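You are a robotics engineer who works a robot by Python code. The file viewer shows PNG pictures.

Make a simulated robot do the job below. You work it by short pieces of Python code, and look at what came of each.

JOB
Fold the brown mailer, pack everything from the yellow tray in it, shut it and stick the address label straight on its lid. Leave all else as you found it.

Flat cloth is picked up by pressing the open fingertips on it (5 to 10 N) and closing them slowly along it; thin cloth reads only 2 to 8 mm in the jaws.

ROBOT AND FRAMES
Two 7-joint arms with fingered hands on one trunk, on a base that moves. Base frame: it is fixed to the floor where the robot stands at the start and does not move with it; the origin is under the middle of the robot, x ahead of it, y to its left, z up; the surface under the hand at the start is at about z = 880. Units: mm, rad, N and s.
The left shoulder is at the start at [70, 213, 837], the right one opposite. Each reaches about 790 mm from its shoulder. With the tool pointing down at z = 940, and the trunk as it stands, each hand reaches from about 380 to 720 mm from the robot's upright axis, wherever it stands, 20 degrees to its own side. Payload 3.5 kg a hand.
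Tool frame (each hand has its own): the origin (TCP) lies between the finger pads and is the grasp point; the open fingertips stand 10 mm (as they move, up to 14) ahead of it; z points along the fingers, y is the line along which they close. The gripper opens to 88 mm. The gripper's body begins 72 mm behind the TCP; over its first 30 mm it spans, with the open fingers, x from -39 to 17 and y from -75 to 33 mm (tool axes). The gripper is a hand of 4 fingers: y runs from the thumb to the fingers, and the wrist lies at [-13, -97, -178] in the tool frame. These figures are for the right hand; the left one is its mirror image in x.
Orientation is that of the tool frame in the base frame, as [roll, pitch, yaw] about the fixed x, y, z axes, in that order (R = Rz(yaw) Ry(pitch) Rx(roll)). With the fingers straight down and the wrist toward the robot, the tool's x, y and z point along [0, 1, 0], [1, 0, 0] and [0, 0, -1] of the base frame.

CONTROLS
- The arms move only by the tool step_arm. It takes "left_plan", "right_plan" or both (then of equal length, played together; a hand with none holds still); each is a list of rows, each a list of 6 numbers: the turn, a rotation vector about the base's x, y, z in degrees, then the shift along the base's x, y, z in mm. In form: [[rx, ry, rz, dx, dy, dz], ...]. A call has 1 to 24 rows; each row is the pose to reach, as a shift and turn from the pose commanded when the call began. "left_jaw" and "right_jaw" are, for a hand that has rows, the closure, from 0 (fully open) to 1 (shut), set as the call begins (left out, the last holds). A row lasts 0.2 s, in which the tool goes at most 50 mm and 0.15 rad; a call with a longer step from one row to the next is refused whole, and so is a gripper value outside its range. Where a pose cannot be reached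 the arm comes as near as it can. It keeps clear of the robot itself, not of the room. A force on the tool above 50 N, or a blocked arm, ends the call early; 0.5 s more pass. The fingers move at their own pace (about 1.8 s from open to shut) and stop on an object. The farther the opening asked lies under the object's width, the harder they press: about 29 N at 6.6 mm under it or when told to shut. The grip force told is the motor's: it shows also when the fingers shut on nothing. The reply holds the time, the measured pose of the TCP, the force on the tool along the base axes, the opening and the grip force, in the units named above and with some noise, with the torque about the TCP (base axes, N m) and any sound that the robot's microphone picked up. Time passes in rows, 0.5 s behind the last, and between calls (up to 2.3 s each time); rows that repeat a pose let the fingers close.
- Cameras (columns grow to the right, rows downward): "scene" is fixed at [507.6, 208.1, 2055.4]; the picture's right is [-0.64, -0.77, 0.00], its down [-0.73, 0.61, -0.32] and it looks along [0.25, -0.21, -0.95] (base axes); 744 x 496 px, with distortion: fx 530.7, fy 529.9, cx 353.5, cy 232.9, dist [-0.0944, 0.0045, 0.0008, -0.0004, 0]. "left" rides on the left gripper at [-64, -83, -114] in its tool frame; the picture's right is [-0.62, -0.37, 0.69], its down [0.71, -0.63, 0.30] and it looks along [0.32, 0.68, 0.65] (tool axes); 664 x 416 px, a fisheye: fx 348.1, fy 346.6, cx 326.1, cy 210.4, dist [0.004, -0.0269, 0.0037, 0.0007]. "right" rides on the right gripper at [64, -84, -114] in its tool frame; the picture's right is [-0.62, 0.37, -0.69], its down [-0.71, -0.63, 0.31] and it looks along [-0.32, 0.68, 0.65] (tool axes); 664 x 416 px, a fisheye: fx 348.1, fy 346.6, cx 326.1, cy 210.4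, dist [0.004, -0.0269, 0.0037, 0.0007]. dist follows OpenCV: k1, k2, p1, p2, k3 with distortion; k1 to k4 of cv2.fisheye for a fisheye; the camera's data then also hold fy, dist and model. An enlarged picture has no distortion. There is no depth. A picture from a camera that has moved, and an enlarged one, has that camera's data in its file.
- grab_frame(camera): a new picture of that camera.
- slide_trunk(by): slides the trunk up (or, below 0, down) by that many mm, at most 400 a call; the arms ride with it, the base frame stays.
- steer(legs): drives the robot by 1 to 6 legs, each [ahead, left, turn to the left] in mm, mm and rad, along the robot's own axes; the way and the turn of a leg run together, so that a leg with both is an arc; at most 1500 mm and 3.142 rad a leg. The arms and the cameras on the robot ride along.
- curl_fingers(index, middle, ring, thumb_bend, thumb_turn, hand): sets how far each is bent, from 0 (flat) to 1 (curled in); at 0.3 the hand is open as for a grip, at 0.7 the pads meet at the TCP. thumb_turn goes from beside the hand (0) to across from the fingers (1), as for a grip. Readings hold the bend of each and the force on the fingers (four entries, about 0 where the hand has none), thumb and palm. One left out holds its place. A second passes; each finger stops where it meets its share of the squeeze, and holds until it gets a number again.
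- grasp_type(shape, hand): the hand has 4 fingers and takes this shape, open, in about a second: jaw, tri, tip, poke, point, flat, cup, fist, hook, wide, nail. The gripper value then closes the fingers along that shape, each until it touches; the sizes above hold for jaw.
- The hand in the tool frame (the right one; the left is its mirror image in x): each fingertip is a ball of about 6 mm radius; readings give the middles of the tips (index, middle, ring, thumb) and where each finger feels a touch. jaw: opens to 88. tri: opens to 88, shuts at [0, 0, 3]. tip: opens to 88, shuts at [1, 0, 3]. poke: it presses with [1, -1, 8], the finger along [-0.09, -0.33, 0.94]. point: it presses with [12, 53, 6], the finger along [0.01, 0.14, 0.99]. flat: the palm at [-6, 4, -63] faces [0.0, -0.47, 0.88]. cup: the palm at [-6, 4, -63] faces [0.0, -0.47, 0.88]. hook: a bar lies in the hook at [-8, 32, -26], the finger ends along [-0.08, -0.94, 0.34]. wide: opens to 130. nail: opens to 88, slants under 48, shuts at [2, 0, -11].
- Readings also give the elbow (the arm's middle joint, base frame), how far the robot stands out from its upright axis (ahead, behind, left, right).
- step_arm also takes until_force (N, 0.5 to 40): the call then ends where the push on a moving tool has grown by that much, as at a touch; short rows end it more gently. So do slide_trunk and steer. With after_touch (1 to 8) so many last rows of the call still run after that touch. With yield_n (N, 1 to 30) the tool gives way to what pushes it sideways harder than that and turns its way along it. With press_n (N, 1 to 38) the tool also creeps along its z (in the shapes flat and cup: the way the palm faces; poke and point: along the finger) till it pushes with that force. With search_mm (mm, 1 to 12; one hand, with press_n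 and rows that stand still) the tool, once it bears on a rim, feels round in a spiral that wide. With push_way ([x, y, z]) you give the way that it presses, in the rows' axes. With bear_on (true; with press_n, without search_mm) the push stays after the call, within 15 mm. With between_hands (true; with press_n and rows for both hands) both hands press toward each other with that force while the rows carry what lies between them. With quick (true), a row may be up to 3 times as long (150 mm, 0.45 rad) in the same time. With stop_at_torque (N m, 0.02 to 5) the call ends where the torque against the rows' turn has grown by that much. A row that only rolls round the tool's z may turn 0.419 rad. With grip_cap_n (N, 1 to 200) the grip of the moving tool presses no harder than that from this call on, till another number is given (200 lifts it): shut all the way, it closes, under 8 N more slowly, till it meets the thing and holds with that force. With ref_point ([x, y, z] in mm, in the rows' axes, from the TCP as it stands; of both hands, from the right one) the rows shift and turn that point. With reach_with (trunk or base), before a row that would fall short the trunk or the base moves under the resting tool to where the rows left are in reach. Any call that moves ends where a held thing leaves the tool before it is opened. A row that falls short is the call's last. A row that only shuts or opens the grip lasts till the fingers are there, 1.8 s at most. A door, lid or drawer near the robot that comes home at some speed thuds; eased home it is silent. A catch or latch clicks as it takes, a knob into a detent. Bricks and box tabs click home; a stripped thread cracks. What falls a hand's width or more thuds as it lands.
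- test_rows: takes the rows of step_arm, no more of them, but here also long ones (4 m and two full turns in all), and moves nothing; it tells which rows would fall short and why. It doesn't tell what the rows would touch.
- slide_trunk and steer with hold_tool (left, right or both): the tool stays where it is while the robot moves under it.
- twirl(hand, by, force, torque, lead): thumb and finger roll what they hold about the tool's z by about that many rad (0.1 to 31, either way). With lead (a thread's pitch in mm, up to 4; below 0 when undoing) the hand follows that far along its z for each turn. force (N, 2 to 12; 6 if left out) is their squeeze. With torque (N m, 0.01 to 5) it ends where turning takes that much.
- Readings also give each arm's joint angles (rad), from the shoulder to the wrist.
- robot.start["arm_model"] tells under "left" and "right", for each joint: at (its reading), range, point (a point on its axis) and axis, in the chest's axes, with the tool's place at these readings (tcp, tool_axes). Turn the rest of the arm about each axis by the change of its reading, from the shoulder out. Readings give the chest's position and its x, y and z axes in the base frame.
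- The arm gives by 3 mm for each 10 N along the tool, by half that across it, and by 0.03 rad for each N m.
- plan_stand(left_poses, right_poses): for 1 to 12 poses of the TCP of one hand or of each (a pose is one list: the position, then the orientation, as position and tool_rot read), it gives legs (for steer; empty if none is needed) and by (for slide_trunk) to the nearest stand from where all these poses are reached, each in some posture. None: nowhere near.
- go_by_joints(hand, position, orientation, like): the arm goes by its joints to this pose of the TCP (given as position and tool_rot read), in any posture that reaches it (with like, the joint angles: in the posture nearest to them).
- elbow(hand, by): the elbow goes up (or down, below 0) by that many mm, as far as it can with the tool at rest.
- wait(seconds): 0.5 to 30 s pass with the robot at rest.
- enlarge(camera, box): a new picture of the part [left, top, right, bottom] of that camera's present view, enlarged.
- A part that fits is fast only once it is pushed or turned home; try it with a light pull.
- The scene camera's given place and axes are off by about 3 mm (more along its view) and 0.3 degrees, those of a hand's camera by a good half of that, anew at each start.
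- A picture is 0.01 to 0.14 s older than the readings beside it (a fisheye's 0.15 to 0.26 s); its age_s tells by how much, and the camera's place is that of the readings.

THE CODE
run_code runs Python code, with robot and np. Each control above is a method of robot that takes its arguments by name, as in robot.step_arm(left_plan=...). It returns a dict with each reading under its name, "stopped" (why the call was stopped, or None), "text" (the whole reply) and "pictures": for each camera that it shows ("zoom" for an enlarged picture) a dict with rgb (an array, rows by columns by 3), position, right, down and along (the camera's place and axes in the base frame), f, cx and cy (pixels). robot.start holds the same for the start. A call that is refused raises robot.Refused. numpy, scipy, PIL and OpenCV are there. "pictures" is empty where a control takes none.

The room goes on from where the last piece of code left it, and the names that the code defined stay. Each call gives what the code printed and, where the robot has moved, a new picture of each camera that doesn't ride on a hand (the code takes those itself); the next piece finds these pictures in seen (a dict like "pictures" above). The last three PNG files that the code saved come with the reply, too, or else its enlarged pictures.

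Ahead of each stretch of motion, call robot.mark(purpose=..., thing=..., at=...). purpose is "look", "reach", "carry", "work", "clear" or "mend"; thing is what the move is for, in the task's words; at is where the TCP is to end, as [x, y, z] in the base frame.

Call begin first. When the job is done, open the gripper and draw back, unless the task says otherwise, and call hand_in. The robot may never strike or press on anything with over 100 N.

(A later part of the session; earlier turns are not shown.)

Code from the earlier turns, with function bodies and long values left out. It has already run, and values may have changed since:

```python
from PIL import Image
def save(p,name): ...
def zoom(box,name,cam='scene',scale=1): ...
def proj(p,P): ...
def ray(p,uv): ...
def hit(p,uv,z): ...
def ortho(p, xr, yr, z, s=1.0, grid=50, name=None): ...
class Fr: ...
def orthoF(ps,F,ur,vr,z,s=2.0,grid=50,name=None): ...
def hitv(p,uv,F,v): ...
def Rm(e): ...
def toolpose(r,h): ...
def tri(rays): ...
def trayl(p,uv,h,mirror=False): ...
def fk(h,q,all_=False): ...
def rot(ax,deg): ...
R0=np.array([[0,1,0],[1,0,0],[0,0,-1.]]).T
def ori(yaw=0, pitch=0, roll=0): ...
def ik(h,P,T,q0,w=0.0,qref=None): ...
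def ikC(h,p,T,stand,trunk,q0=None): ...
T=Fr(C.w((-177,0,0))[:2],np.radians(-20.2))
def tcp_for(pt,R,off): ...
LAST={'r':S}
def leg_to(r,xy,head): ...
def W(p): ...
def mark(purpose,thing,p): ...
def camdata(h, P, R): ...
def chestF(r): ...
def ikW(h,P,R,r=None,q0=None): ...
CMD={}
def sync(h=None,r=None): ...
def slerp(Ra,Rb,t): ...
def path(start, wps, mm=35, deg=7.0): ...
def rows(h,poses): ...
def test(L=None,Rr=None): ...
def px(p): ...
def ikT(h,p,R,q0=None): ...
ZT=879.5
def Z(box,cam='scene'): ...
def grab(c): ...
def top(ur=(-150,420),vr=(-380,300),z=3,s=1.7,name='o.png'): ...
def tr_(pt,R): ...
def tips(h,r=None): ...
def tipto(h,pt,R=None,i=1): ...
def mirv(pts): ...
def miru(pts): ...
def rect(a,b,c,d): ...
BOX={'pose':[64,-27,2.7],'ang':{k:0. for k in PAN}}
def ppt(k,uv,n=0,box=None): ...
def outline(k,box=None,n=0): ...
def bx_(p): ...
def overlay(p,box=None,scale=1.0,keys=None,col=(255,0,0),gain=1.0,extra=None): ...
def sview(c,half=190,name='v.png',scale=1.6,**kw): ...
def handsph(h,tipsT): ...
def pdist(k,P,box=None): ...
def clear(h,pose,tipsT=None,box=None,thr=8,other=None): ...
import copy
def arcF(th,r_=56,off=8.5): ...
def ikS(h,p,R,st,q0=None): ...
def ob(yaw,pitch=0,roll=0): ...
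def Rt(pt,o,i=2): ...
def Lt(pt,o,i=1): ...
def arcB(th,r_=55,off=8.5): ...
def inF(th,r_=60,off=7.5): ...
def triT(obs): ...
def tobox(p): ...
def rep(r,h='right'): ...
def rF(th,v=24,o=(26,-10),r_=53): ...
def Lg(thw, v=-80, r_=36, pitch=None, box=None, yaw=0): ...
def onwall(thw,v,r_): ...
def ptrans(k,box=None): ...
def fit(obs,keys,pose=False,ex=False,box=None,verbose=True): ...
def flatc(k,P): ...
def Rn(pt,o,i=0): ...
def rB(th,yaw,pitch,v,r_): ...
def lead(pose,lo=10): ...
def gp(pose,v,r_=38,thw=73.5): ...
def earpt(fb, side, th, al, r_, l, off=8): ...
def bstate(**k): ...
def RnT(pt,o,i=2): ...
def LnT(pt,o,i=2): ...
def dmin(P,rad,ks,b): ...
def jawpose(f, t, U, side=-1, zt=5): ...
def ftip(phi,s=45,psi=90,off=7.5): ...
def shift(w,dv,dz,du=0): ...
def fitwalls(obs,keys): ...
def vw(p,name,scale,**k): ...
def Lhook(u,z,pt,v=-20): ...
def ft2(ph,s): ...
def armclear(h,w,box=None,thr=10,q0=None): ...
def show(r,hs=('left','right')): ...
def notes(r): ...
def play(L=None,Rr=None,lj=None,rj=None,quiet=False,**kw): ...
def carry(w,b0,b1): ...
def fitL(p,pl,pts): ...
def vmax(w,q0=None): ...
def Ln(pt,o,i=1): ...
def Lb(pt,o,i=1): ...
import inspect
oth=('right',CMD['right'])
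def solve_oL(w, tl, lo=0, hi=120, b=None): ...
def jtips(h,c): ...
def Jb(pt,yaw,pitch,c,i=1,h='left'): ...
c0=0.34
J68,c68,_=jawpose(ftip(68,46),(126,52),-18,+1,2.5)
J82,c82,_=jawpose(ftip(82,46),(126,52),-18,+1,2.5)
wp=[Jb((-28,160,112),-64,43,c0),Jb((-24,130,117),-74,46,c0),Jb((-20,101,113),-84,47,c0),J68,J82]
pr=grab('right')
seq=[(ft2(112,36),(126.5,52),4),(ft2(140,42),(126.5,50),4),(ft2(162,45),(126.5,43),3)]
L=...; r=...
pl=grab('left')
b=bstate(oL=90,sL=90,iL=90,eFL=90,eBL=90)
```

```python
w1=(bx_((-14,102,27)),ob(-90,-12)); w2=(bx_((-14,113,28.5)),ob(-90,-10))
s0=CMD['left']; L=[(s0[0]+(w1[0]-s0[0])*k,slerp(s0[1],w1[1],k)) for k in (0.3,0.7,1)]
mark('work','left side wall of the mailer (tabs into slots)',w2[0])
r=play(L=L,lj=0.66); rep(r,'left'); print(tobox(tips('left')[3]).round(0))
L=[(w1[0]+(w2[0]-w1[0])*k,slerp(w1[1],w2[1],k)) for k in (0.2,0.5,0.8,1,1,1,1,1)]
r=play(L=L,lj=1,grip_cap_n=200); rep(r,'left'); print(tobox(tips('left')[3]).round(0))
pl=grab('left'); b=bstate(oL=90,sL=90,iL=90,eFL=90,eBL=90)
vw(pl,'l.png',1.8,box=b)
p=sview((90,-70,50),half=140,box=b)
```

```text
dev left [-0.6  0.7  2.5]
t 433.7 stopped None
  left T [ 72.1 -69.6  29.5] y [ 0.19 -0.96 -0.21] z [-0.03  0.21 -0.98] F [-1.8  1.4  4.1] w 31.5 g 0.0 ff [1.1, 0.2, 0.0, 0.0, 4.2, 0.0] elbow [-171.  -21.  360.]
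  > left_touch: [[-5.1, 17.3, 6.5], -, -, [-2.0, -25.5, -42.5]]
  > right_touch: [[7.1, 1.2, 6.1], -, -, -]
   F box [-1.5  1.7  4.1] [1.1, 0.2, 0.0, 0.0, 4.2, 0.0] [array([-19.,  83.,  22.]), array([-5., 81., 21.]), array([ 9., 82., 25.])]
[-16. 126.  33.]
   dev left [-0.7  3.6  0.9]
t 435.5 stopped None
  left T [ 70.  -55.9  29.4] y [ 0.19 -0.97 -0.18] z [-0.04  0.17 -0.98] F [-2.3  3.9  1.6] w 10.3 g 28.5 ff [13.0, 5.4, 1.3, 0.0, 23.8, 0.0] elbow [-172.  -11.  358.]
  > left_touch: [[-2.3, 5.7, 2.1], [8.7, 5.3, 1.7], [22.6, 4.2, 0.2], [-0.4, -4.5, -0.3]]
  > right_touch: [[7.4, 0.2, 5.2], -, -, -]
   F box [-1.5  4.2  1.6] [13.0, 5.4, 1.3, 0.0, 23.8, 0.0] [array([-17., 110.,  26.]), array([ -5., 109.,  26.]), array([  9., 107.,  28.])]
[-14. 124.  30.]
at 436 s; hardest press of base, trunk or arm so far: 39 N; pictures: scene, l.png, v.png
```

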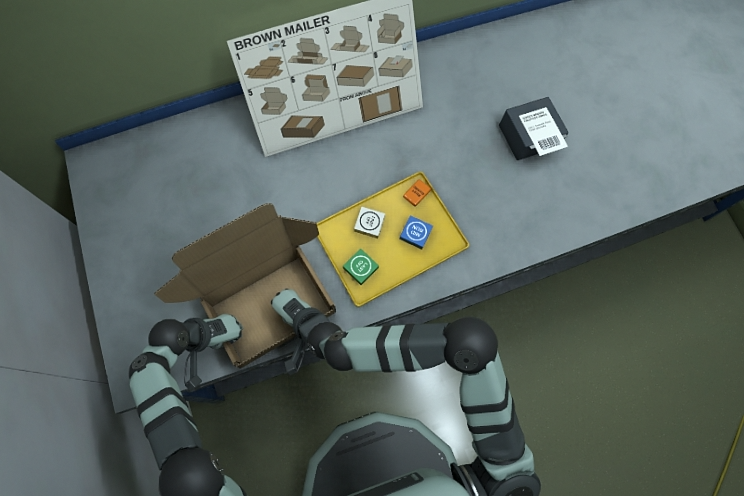

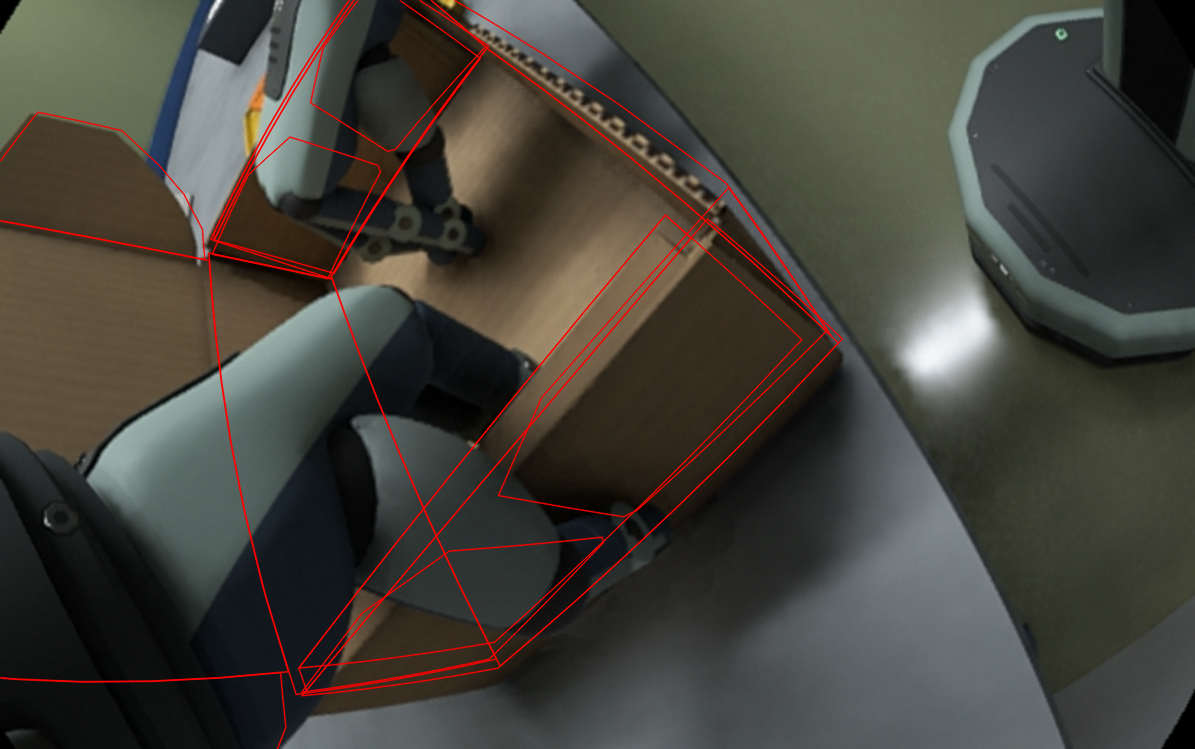

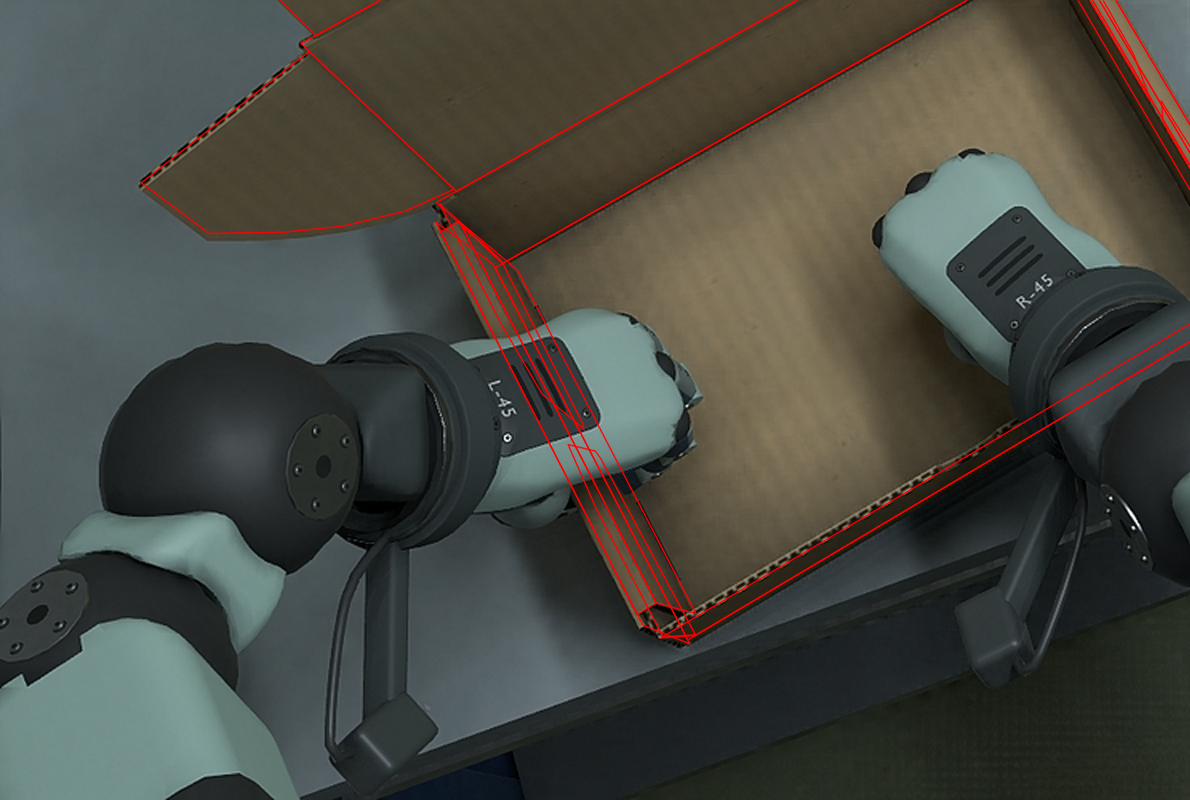

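```python
w3=shift(w2,2.5,1.0,-0.7)
r=play(L=[w3]*8); rep(r,'left'); print(tobox(tips('left')[3]).round(0))
p=sview(tuple(bx_((0,112,20))),half=85,keys=[])
pr=grab('right'); vw(pr,'r.png',1.8,keys=[])
```

```text
t 440.6 stopped None
  left T [ 71.7 -56.7  29. ] y [ 0.19 -0.97 -0.18] z [-0.03  0.17 -0.98] F [ 4.9 -0.4 -0.6] w 8.6 g 28.9 ff [16.5, 6.5, 2.7, 0.0, 23.8, 0.1] elbow [-173.  -13.  358.]
  > left_touch: [[-9.5, 5.2, 3.1], [8.3, 4.7, 1.6], [22.1, 4.3, 0.0], [-2.1, -5.1, 0.7]]
  > right_touch: [[6.2, 0.1, 6.0], -, -, -]
   F box [ 4.8 -1.4 -0.6] [16.5, 6.5, 2.7, 0.0, 23.8, 0.1] [array([-23., 109.,  26.]), array([ -4., 108.,  26.]), array([  9., 109.,  30.])]
[-14. 124.  29.]
at 442 s; hardest press of base, trunk or arm so far: 39 N; pictures: scene, v.png, r.png
```

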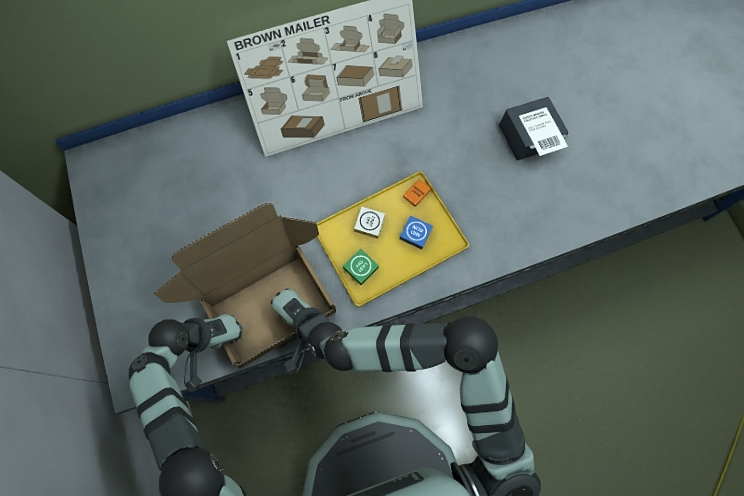

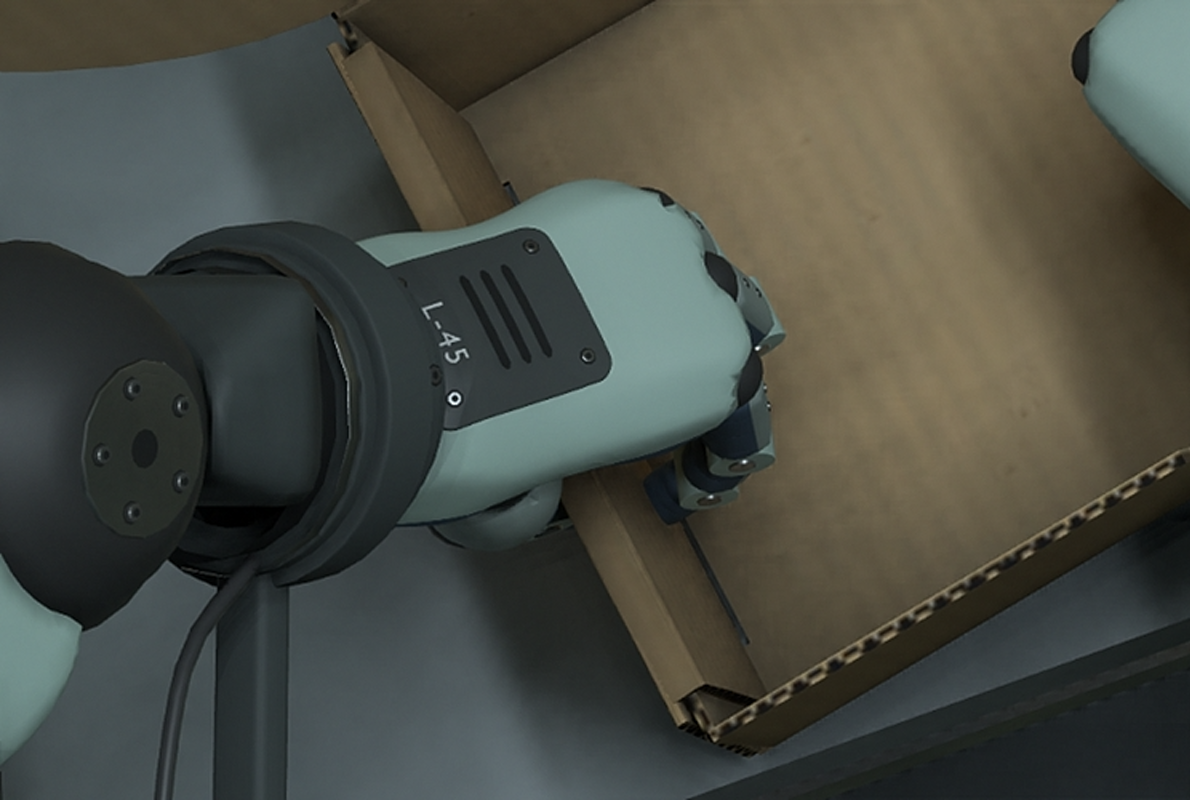

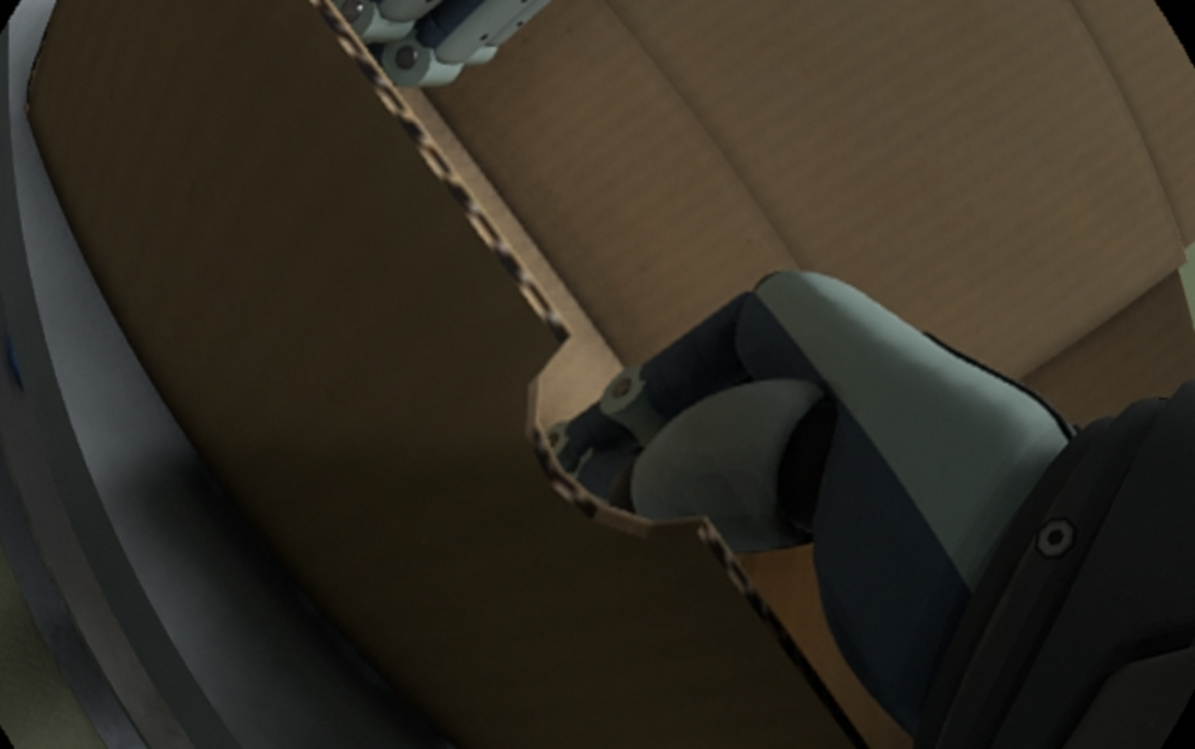

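```python
w4=shift(w3,0,-4,-1.5)
r=play(L=[shift(w3,0,-2,-1),w4,w4,w4]); rep(r,'left')
r=play(L=[shift(w3,0,-1,-1.5)]*5,lj=1,grip_cap_n=1.5); rep(r,'left')
print(r['text'][-900:]); print([k for k in r.keys()])
p=sview(tuple(bx_((0,112,20))),half=85,keys=[])
```

```text
dev left [2.  1.5 3.4]
t 444.6 stopped None
  left T [ 70.  -56.   28.9] y [ 0.19 -0.97 -0.18] z [-0.03  0.17 -0.98] F [0.7 1.1 6.2] w 8.9 g 29.0 ff [11.1, 8.7, 3.1, 0.1, 22.7, 0.1] elbow [-175.  -13.  359.]
  > left_touch: [[-3.3, 4.5, 3.5], [7.5, 3.9, 3.2], [21.9, 2.6, -1.9], [-0.7, -5.4, 0.7]]
  > right_touch: [[7.9, 1.0, 6.6], -, -, -]
   F box [0.9 0.9 6.2] [11.1, 8.7, 3.1, 0.1, 22.7, 0.1] [array([-16., 111.,  25.]), array([ -6., 108.,  28.]), array([  7., 109.,  30.])]
t 446.0 stopped None
  left T [ 69.1 -56.7  28.9] y [ 0.19 -0.97 -0.18] z [-0.03  0.17 -0.98] F [ 0.8 -0.8  0.6] w 10.1 g 1.8 ff [0.9, 1.0, 0.0, 0.0, 0.7, 0.0] elbow [-175.  -13.  358.]
  > left_touch: [[-5.0, 4.7, 3.6], [8.9, 5.5, 3.5], -, [0.1, -5.1, 0.8]]
  > right_touch: [[6.2, 1.1, 5.9], -, -, -]
   F box [ 0.6 -0.9  0.6] [0.9, 1.0, 0.0, 0.0, 0.7, 0.0] [array([-20., 108.,  24.]), array([ -6., 106.,  25.]), array([  8., 104.,  27.])]
right_mean force: [-1.25, -0.22, 31.47]
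right_still pressing with: 32
right_wrist_torque: [0.23, -0.06, 0.02]
right_gripper_width: 0.1
right_grasp_force: 26.2
right_shape: jaw
right_bend: [0.72, 0.75, 0.71, 0.71, 1.0]
right_finger forces: [35.6, 0.1, 0.0, 0.0, 0.0, 0.1]
right_fingertips: [[4.5, -1.8, 1.8], [-8.5, -5.8, -1.2], [-21.9, 2.0, -0.7], [-1.5, 7.7, -2.6]]
right_touch: [[6.2, 1.1, 5.9], -, -, -]
right_joint angles: [2.234, 0.054, 1.051, 1.744, 0.74, 0.278, -0.244]
right_elbow: [472.9, -6.2, 1185.3]
left joints allow a turn about the tool's z of: [0.698, -1.396]
trunk travel left (down, up): [-577.0, 263.0]
robot x, y, heading: [248.6, 292.9, -0.356]
stands out: [571.0, 265.0, 368.0, 280.0]
chest position: [250.2, 294.8, 1015.4]
chest axes: [[0.9377, -0.3474, 0.0007], [0.3474, 0.9377, 0.0001], [-0.0007, 0.0001, 1.0]]
hardest press of base, trunk or arm so far: 39 N
stops so far: 4
['stopped', 'text', 'clock', 'left_position', 'left_tool_rot', 'left_ft_force', 'left_mean force', 'left_wrist_torque', 'left_gripper_width', 'left_grasp_force', 'left_shape', 'left_bend', 'left_finger forces', 'left_fingertips', 'left_touch', 'left_joint angles', 'left_elbow', 'right_position', 'right_tool_rot', 'right_ft_force', 'right_mean force', 'right_still pressing with', 'right_wrist_torque', 'right_gripper_width', 'right_grasp_force', 'right_shape', 'right_bend', 'right_finger forces', 'right_fingertips', 'right_touch', 'right_joint angles', 'right_elbow', "left joints allow a turn about the tool's z of", 'trunk travel left (down, up)', 'robot x, y, heading', 'stands out', 'chest position', 'chest axes', 'hardest press of base, trunk or arm so far', 'stops so far', 'pictures']
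at 446 s; hardest press of base, trunk or arm so far: 39 N; pictures: scene, v.png
```

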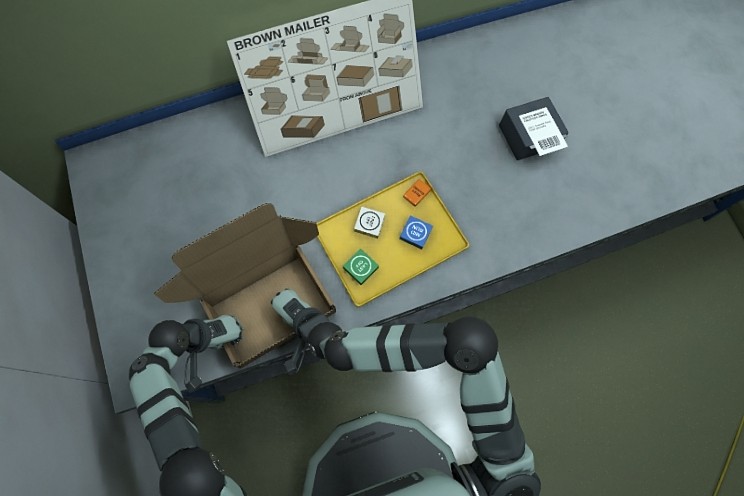

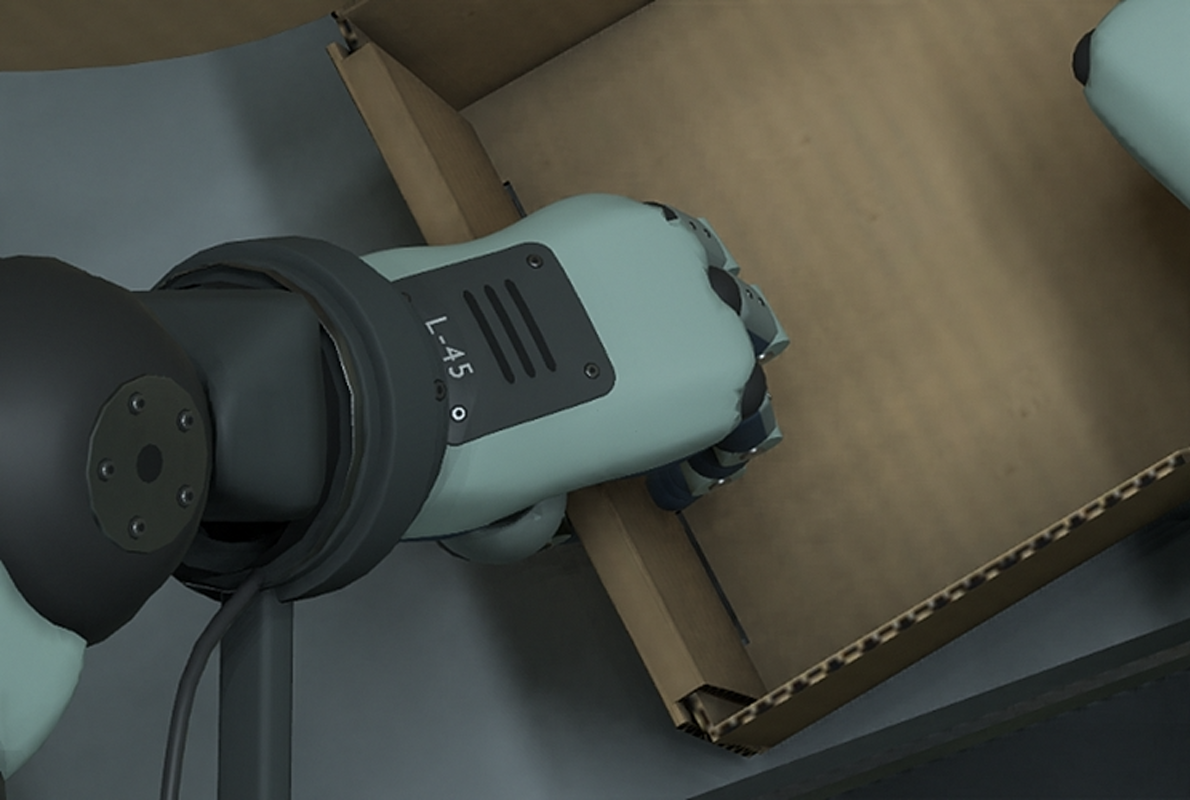

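```python
BOX['ang'].update(oL=90,sL=90,iL=90,eFL=90,eBL=90,F=85,B=85)
pt_=Z([310,165,490,310]); Image.fromarray(pt_['rgb']).resize((int(pt_['rgb'].shape[1]*1.8),int(pt_['rgb'].shape[0]*1.8)),Image.BICUBIC).save('v.png'); print(pt_['rgb'].shape)
pc=Z([225,0,450,155]); Image.fromarray(pc['rgb']).resize((int(pc['rgb'].shape[1]*1.9),int(pc['rgb'].shape[0]*1.9)),Image.BICUBIC).save('l.png')
pp=Z([475,85,595,170]); Image.fromarray(pp['rgb']).resize((int(pp['rgb'].shape[1]*1.8),int(pp['rgb'].shape[0]*1.8)),Image.BICUBIC).save('r.png')
```

```text
(500, 744, 3)
at 450 s; hardest press of base, trunk or arm so far: 39 N; pictures: v.png, l.png, r.png
```

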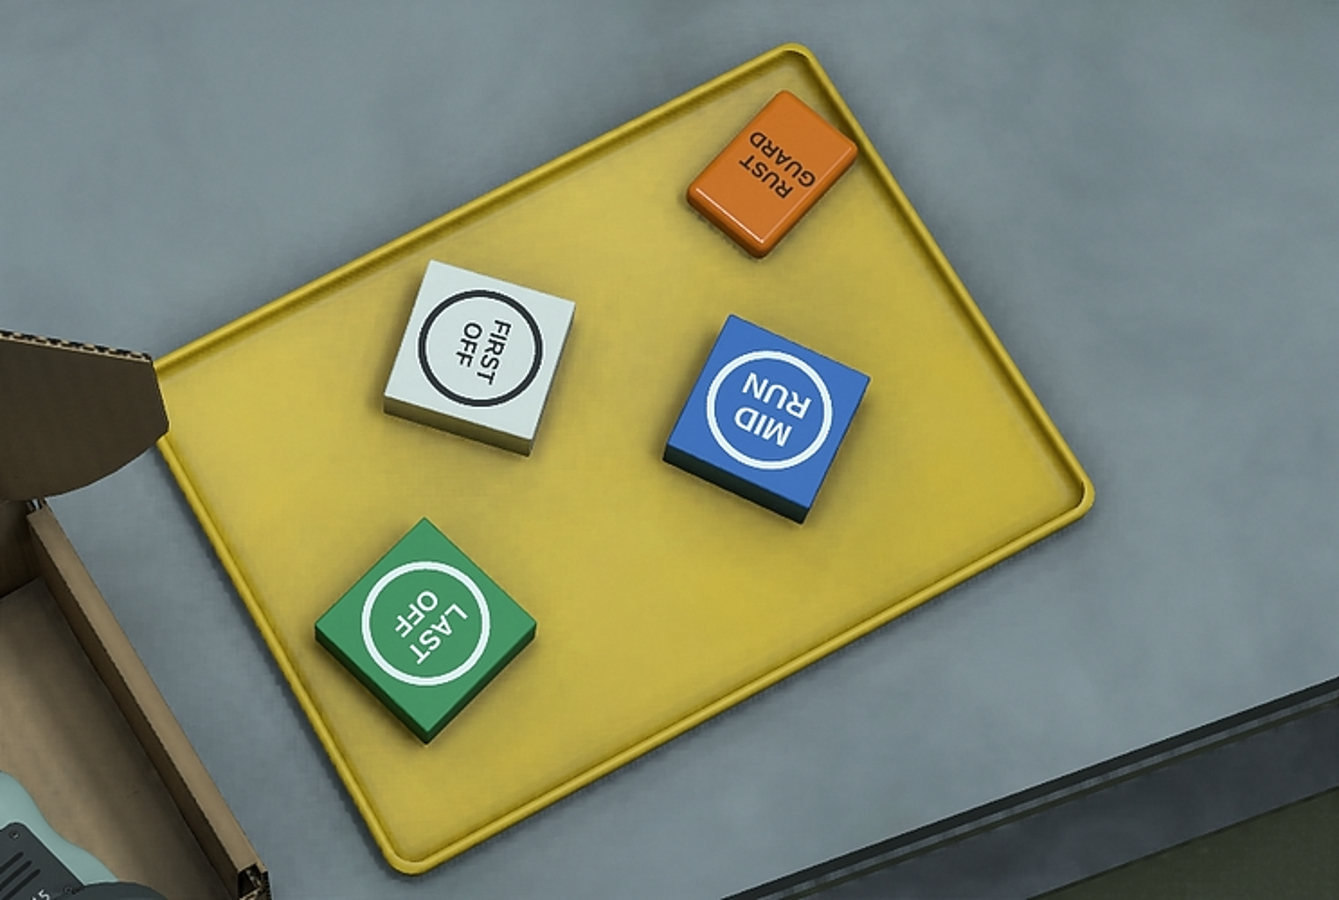

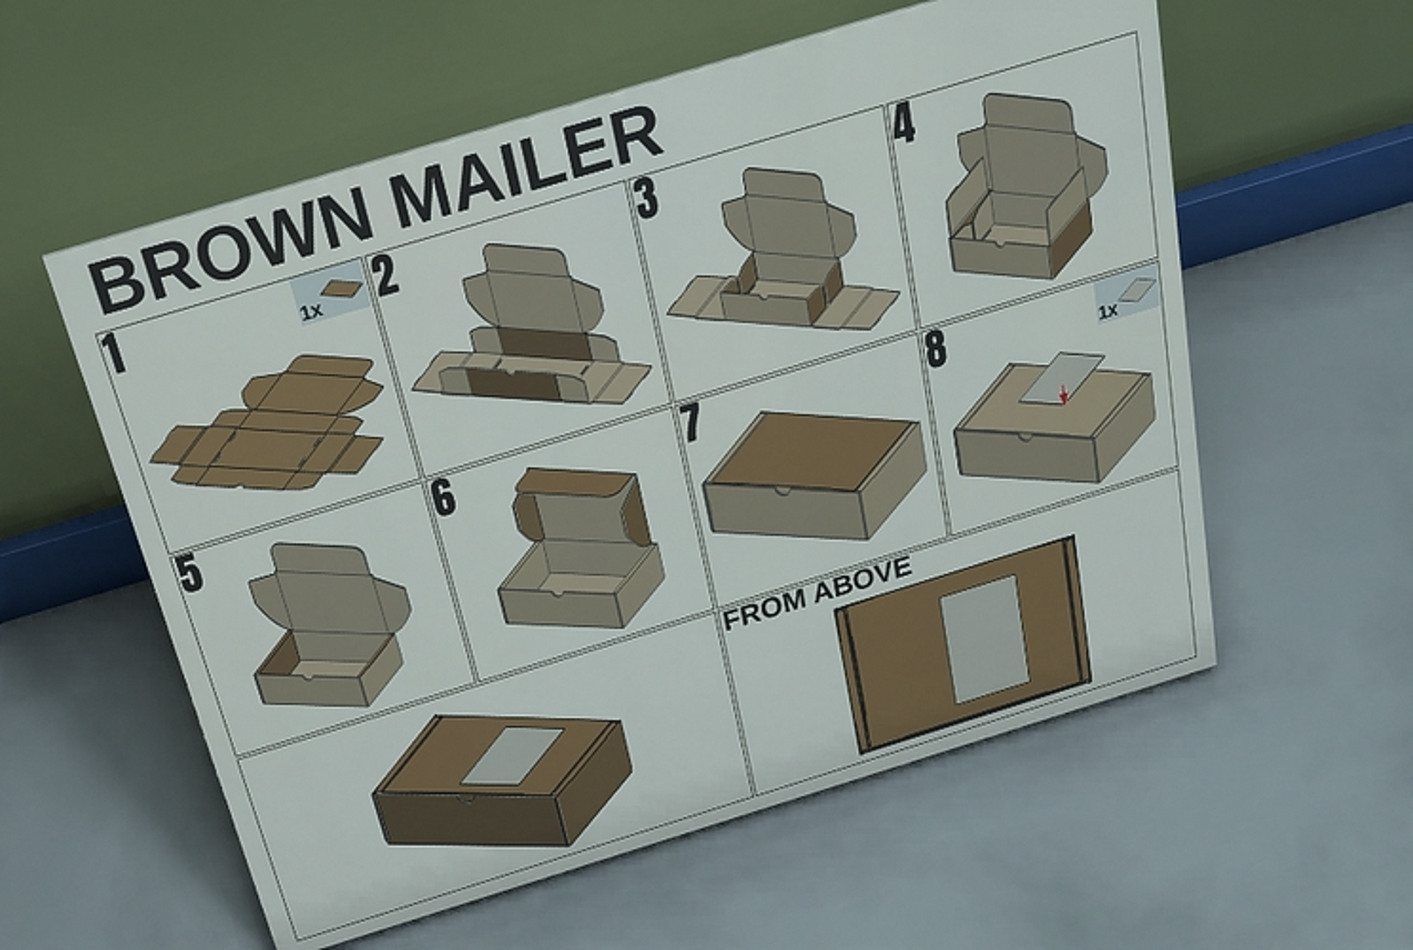

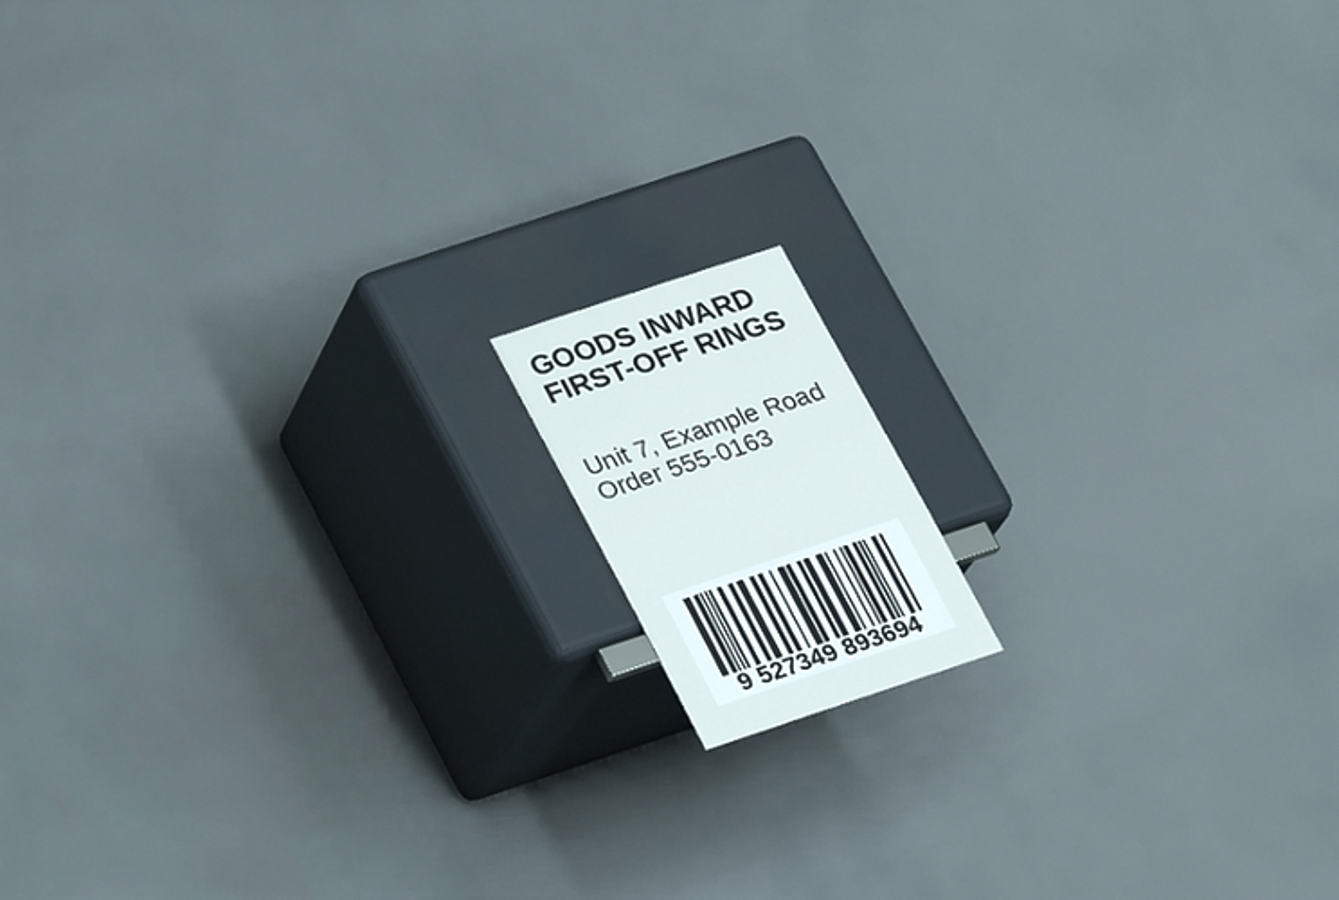

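```python
def hT(p,uv,z,s=1.0): return T.l(hit(p,(np.array(uv)+0.5)/s-0.5,ZT+z))-[0,0,ZT]
def height(p,top,bot,zb,s):
    b=hT(p,bot,zb,s); zs=np.arange(5,120,0.5); d=[np.linalg.norm(hT(p,top,z,s)[:2]-b[:2]) for z in zs]; return zs[int(np.argmin(d))],round(min(d),1)
for nm,t,b in [('white',(533,441),(529,457)),('white',(384,398),(384,413)),('blue',(809,508),(802,524)),('blue',(666,446),(663,460)),('green',(426,730),(426,744)),('green',(315,625),(316,639))]:
    print(nm,height(pt_,t,b,3,1.8))
items={'green':[(427,516),(536,626),(426,731),(315,625)],'white':[(430,260),(576,302),(533,441),(384,398)],'blue':[(731,315),(871,376),(809,508),(666,446)],'orange':[(785,86),(862,147),(764,250),(684,189)]}
IT={}
for k,c in items.items():
    z=33 if k!='orange' else 20
    P=np.array([hT(pt_,q,z,1.8) for q in c]); e=[P[(i+1)%4]-P[i] for i in range(4)]
    print(k,P.mean(0).round(1),[(round(np.linalg.norm(x),1),round(np.degrees(np.arctan2(x[1],x[0])),1)) for x in e]); IT[k]=P
print('tray',[hT(pt_,q,14,1.8).round(0) for q in [(795,38),(1102,505),(402,882),(130,372)]])
# label
for z in (60,80,100):
    P=np.array([hT(pp,q,z,1.8) for q in [(490,339),(781,245),(1003,650),(706,750)]]); e=[P[(i+1)%4]-P[i] for i in range(4)]
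    print(z,P.round(0).tolist(),[(round(np.linalg.norm(x),1),round(np.degrees(np.arctan2(x[1],x[0])),1)) for x in e])
print(height(pp,(556,655),(465,800),0,1.8),height(pp,(359,279),(280,438),0,1.8))
```

```text
white (np.float64(22.5), np.float64(0.7))
white (np.float64(20.5), np.float64(0.1))
blue (np.float64(23.5), np.float64(0.1))
blue (np.float64(19.5), np.float64(0.2))
green (np.float64(25.0), np.float64(0.3))
green (np.float64(22.5), np.float64(0.1))
green [ 127.5 -385.3   33. ] [(np.float64(57.3), np.float64(-156.4)), (np.float64(55.8), np.float64(114.5)), (np.float64(56.1), np.float64(25.8)), (np.float64(58.0), np.float64(-64.3))]
white [ 220.1 -440.7   33. ] [(np.float64(57.2), np.float64(-126.9)), (np.float64(57.5), np.float64(143.1)), (np.float64(57.5), np.float64(53.3)), (np.float64(57.7), np.float64(-37.2))]
blue [ 161.4 -532.9   33. ] [(np.float64(56.6), np.float64(-135.0)), (np.float64(57.2), np.float64(134.1)), (np.float64(57.0), np.float64(45.4)), (np.float64(57.7), np.float64(-46.2))]
orange [ 256.3 -574.6   20. ] [(np.float64(38.5), np.float64(-151.7)), (np.float64(58.1), np.float64(117.6)), (np.float64(38.9), np.float64(30.0)), (np.float64(59.2), np.float64(-62.8))]
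tray [array([ 307., -605.,   14.]), array([  90., -640.,   14.]), array([  45., -346.,   14.]), array([ 263., -316.,   14.])]
60 [[346.0, -875.0, 60.0], [346.0, -952.0, 60.0], [230.0, -951.0, 60.0], [230.0, -875.0, 60.0]] [(np.float64(76.9), np.float64(-90.1)), (np.float64(115.5), np.float64(179.9)), (np.float64(76.8), np.float64(90.0)), (np.float64(115.7), np.float64(-0.0))]
80 [[337.0, -864.0, 80.0], [337.0, -939.0, 80.0], [223.0, -939.0, 80.0], [223.0, -864.0, 80.0]] [(np.float64(75.5), np.float64(-90.1)), (np.float64(113.4), np.float64(179.9)), (np.float64(75.4), np.float64(90.0)), (np.float64(113.6), np.float64(-0.0))]
100 [[328.0, -853.0, 100.0], [328.0, -927.0, 100.0], [216.0, -927.0, 100.0], [216.0, -853.0, 100.0]] [(np.float64(74.1), np.float64(-90.1)), (np.float64(111.3), np.float64(179.9)), (np.float64(74.0), np.float64(90.0)), (np.float64(111.5), np.float64(-0.0))]
(np.float64(73.0), np.float64(0.6)) (np.float64(72.5), np.float64(0.3))
at 450 s; hardest press of base, trunk or arm so far: 39 N; pictures: none, as the robot has not moved
```

```python
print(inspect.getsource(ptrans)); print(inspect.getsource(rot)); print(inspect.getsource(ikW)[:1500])
for k,c in items.items():
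    z=22.5 if k!='orange' else 18
    IT[k]=np.array([hT(pt_,q,z,1.8) for q in c]); print(k,IT[k].mean(0).round(1))
pl=grab('left'); vw(pl,'l.png',1.8)
p=sview((170,-150,150),half=180)
print(tobox(ppt('tuck',(300.5,0))).round(1),tobox(ppt('tuck',(370,0))).round(1),tobox(ppt('lid',(151.5,0))).round(1))
print(LAST['r']['left_joint angles'],[j['range'] for j in robot.start['arm_model']['left']['joints']] if 'joints' in robot.start['arm_model']['left'] else robot.start['arm_model']['left'].keys())
```

```text
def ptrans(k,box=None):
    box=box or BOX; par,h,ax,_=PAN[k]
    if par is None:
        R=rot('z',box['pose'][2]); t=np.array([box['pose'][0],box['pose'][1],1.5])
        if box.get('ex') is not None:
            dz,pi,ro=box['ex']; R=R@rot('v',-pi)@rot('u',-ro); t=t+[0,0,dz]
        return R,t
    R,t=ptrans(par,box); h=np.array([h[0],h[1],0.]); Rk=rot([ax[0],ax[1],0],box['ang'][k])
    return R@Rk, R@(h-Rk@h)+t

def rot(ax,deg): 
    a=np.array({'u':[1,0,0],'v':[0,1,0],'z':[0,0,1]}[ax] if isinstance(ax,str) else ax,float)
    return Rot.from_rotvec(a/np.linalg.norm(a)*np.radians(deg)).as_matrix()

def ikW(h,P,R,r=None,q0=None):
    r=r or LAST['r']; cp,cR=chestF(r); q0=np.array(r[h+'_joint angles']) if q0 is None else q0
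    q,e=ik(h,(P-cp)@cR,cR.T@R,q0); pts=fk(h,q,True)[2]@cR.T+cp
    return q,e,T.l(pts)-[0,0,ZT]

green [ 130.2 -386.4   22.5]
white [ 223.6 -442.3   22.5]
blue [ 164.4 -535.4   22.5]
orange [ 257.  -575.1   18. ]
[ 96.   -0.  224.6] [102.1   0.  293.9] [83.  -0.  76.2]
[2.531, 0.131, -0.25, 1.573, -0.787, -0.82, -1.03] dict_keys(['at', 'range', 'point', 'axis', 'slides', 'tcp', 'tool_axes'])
at 453 s; hardest press of base, trunk or arm so far: 39 N; pictures: l.png, v.png
```

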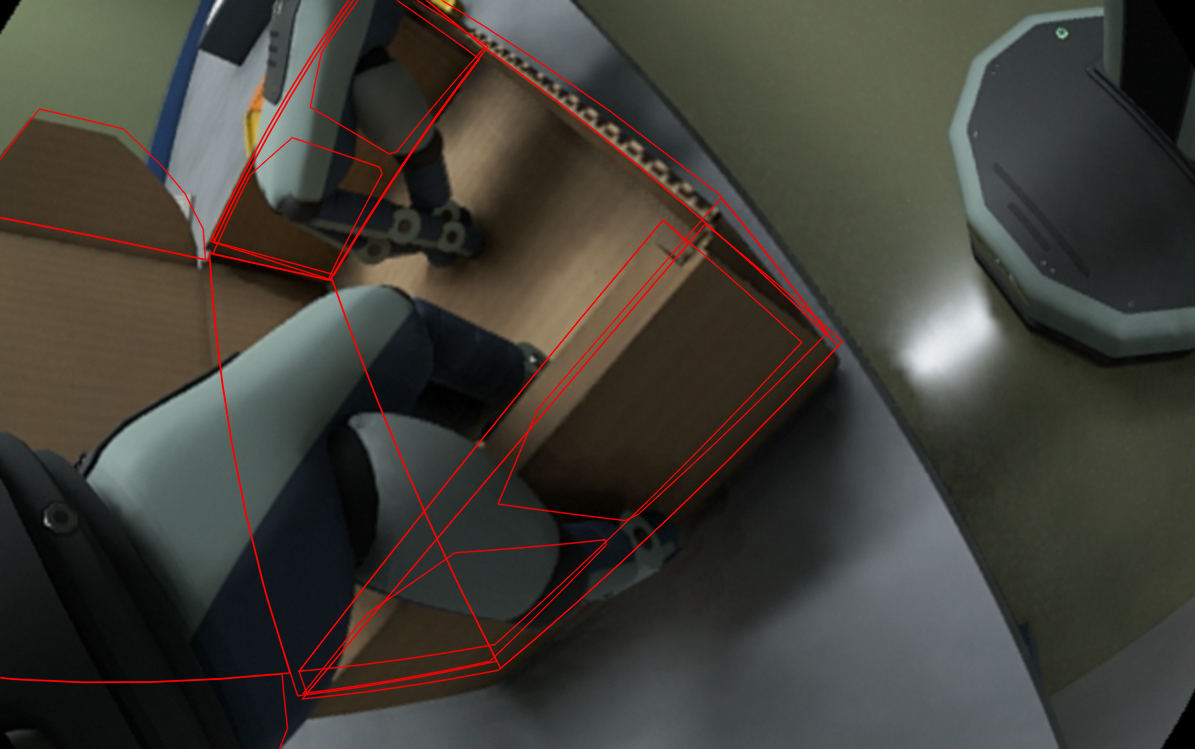

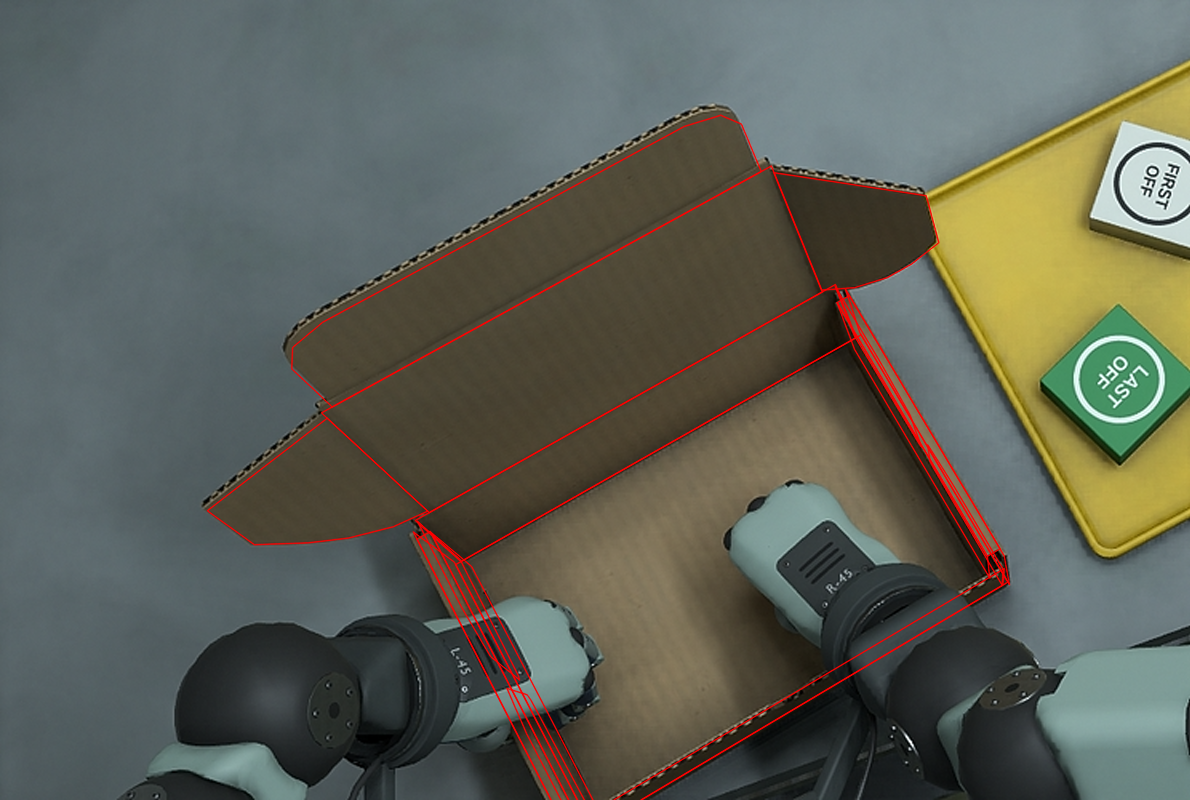

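```python
BOX['ang'].update(B=84,F=85)
print(robot.start['arm_model']['left']['range'])
Rb=lambda: rot('z',BOX['pose'][2])
def tuckpose(tau,beta,lag,a,v,h='left',box=None):
    b=copy.deepcopy(box or BOX); b['ang']['tuck']=tau
    P=ppt('tuck',(300.5+a,v),0,b); lean=90-b['ang']['B']-b['ang']['lid']
    s=1 if h=='left' else -1
    R=Rb()@rot('v',-(tau-lag-lean))@rot('u',-s*beta)@R0
    return (P-2.5*R[:,2],R),b
def armgap(h,w,q0=None):
    # distance of arm h (wrist-elbow) to the other arm's wrist-elbow, minus radii
    o='right' if h=='left' else 'left'
    q,e,pts=ikT(h,w[0],w[1],q0); A=np.linspace(w[0]+w[1]@np.array([13 if h=='left' else -13,-97,-178.]),pts[3],8)
    wo=CMD[o]; eo=T.l(LAST['r'][o+'_elbow'])-[0,0,ZT]; Bq=np.linspace(wo[0]+wo[1]@np.array([13 if o=='left' else -13,-97,-178.]),eo,8)
    return int(np.linalg.norm(A[:,None]-Bq[None],axis=2).min()-95)
for beta,a,v in [(0,55,55),(30,53,65),(50,52,78),(70,48,84)]:
    print('beta',beta); q0=None
    for tau,lag in [(0,-6),(25,0),(50,8),(75,15),(100,22)]:
        w,b=tuckpose(tau,beta,lag,a,v); q,e,pts=ikT('left',w[0],w[1],q0); q0=q
        cl=clear('left',w,jtips('left',0.97),b,8,oth)
        print('  ',tau,w[0].round(0),round(e),int(pts[3:,1].max()),q.round(2),armgap('left',w,q),{k:x for k,x in cl.items() if not k.startswith('tuck') or x<-3})
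```

```text
[[-1.15192, 2.96706], [-0.40143, 2.56563], [-2.56563, 2.56563], [0.03491, 2.51327], [-1.46608, 1.46608], [-2.00713, 2.00713], [-3.00197, 3.00197]]
beta 0
   0 [199. -93. 281.] 0 -88 [ 2.54 -0.11 -0.06  0.74  0.07 -1.18  0.18] 199 {}
   25 [175. -98. 279.] 0 -105 [ 2.9  -0.19 -0.01  1.42  0.1  -0.54  0.23] 197 {}
   50 [ 155. -102.  266.] 0 -23 [2.93 0.16 0.54 1.77 0.74 0.09 0.02] 139 {}
   75 [ 141. -104.  245.] 0 -47 [2.91 0.08 0.52 2.06 0.86 0.61 0.34] 78 {}
   100 [ 138. -105.  221.] 0 -121 [ 2.66 -0.3   0.36  2.13  1.43  0.92  1.24] 40 {'other:cam': -12}
beta 30
   0 [197. -82. 279.] 0 5 [ 2.67  0.23  0.19  1.06 -0.04 -0.88  0.36] 263 {}
   25 [174. -86. 276.] 0 14 [ 2.92  0.26  0.12  1.56 -0.05 -0.32  0.24] 236 {}
   50 [154. -90. 264.] 0 100 [ 2.93  0.61  0.45  1.89  0.28  0.19 -0.13] 191 {}
   75 [141. -93. 245.] 0 130 [ 2.87  0.72  0.37  2.13 -0.02  0.67 -0.48] 153 {}
   100 [138. -94. 221.] 0 152 [ 2.48  0.82  0.35  2.16 -0.97  0.84 -1.45] 136 {'tuck:ring': -4}
beta 50
   0 [194. -68. 278.] 0 69 [ 2.68  0.47  0.25  1.23 -0.17 -0.69  0.48] 288 {}
   25 [172. -73. 275.] 0 88 [ 2.86  0.53  0.16  1.61 -0.23 -0.24  0.23] 259 {}
   50 [152. -77. 263.] 0 111 [ 2.92  0.62  0.09  1.86 -0.37  0.12 -0.08] 228 {}
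   75 [140. -79. 244.] 0 142 [ 2.8   0.75  0.07  2.   -0.68  0.37 -0.58] 205 {'tuck:ring': -5}
   100 [136. -80. 221.] 0 158 [ 2.48  0.83  0.17  1.96 -1.13  0.39 -1.14] 199 {'tuck:ring': -7}
beta 70
   0 [192. -62. 273.] 0 118 [ 2.63  0.66  0.3   1.37 -0.35 -0.48  0.58] 292 {}
   25 [172. -66. 270.] 0 138 [ 2.71  0.75  0.23  1.6  -0.47 -0.18  0.25] 269 {}
   50 [154. -70. 259.] 0 156 [ 2.67  0.83  0.2   1.73 -0.66 -0.   -0.11] 251 {}
   75 [143. -72. 242.] 0 166 [ 2.5   0.88  0.23  1.75 -0.96  0.06 -0.5 ] 243 {'tuck:ring': -6}
   100 [140. -73. 221.] 0 160 [ 2.23  0.86  0.32  1.62 -1.28  0.02 -0.81] 247 {'tuck:mid': -4, 'tuck:ring': -7}
at 453 s; hardest press of base, trunk or arm so far: 39 N; pictures: none, as the robot has not moved
```

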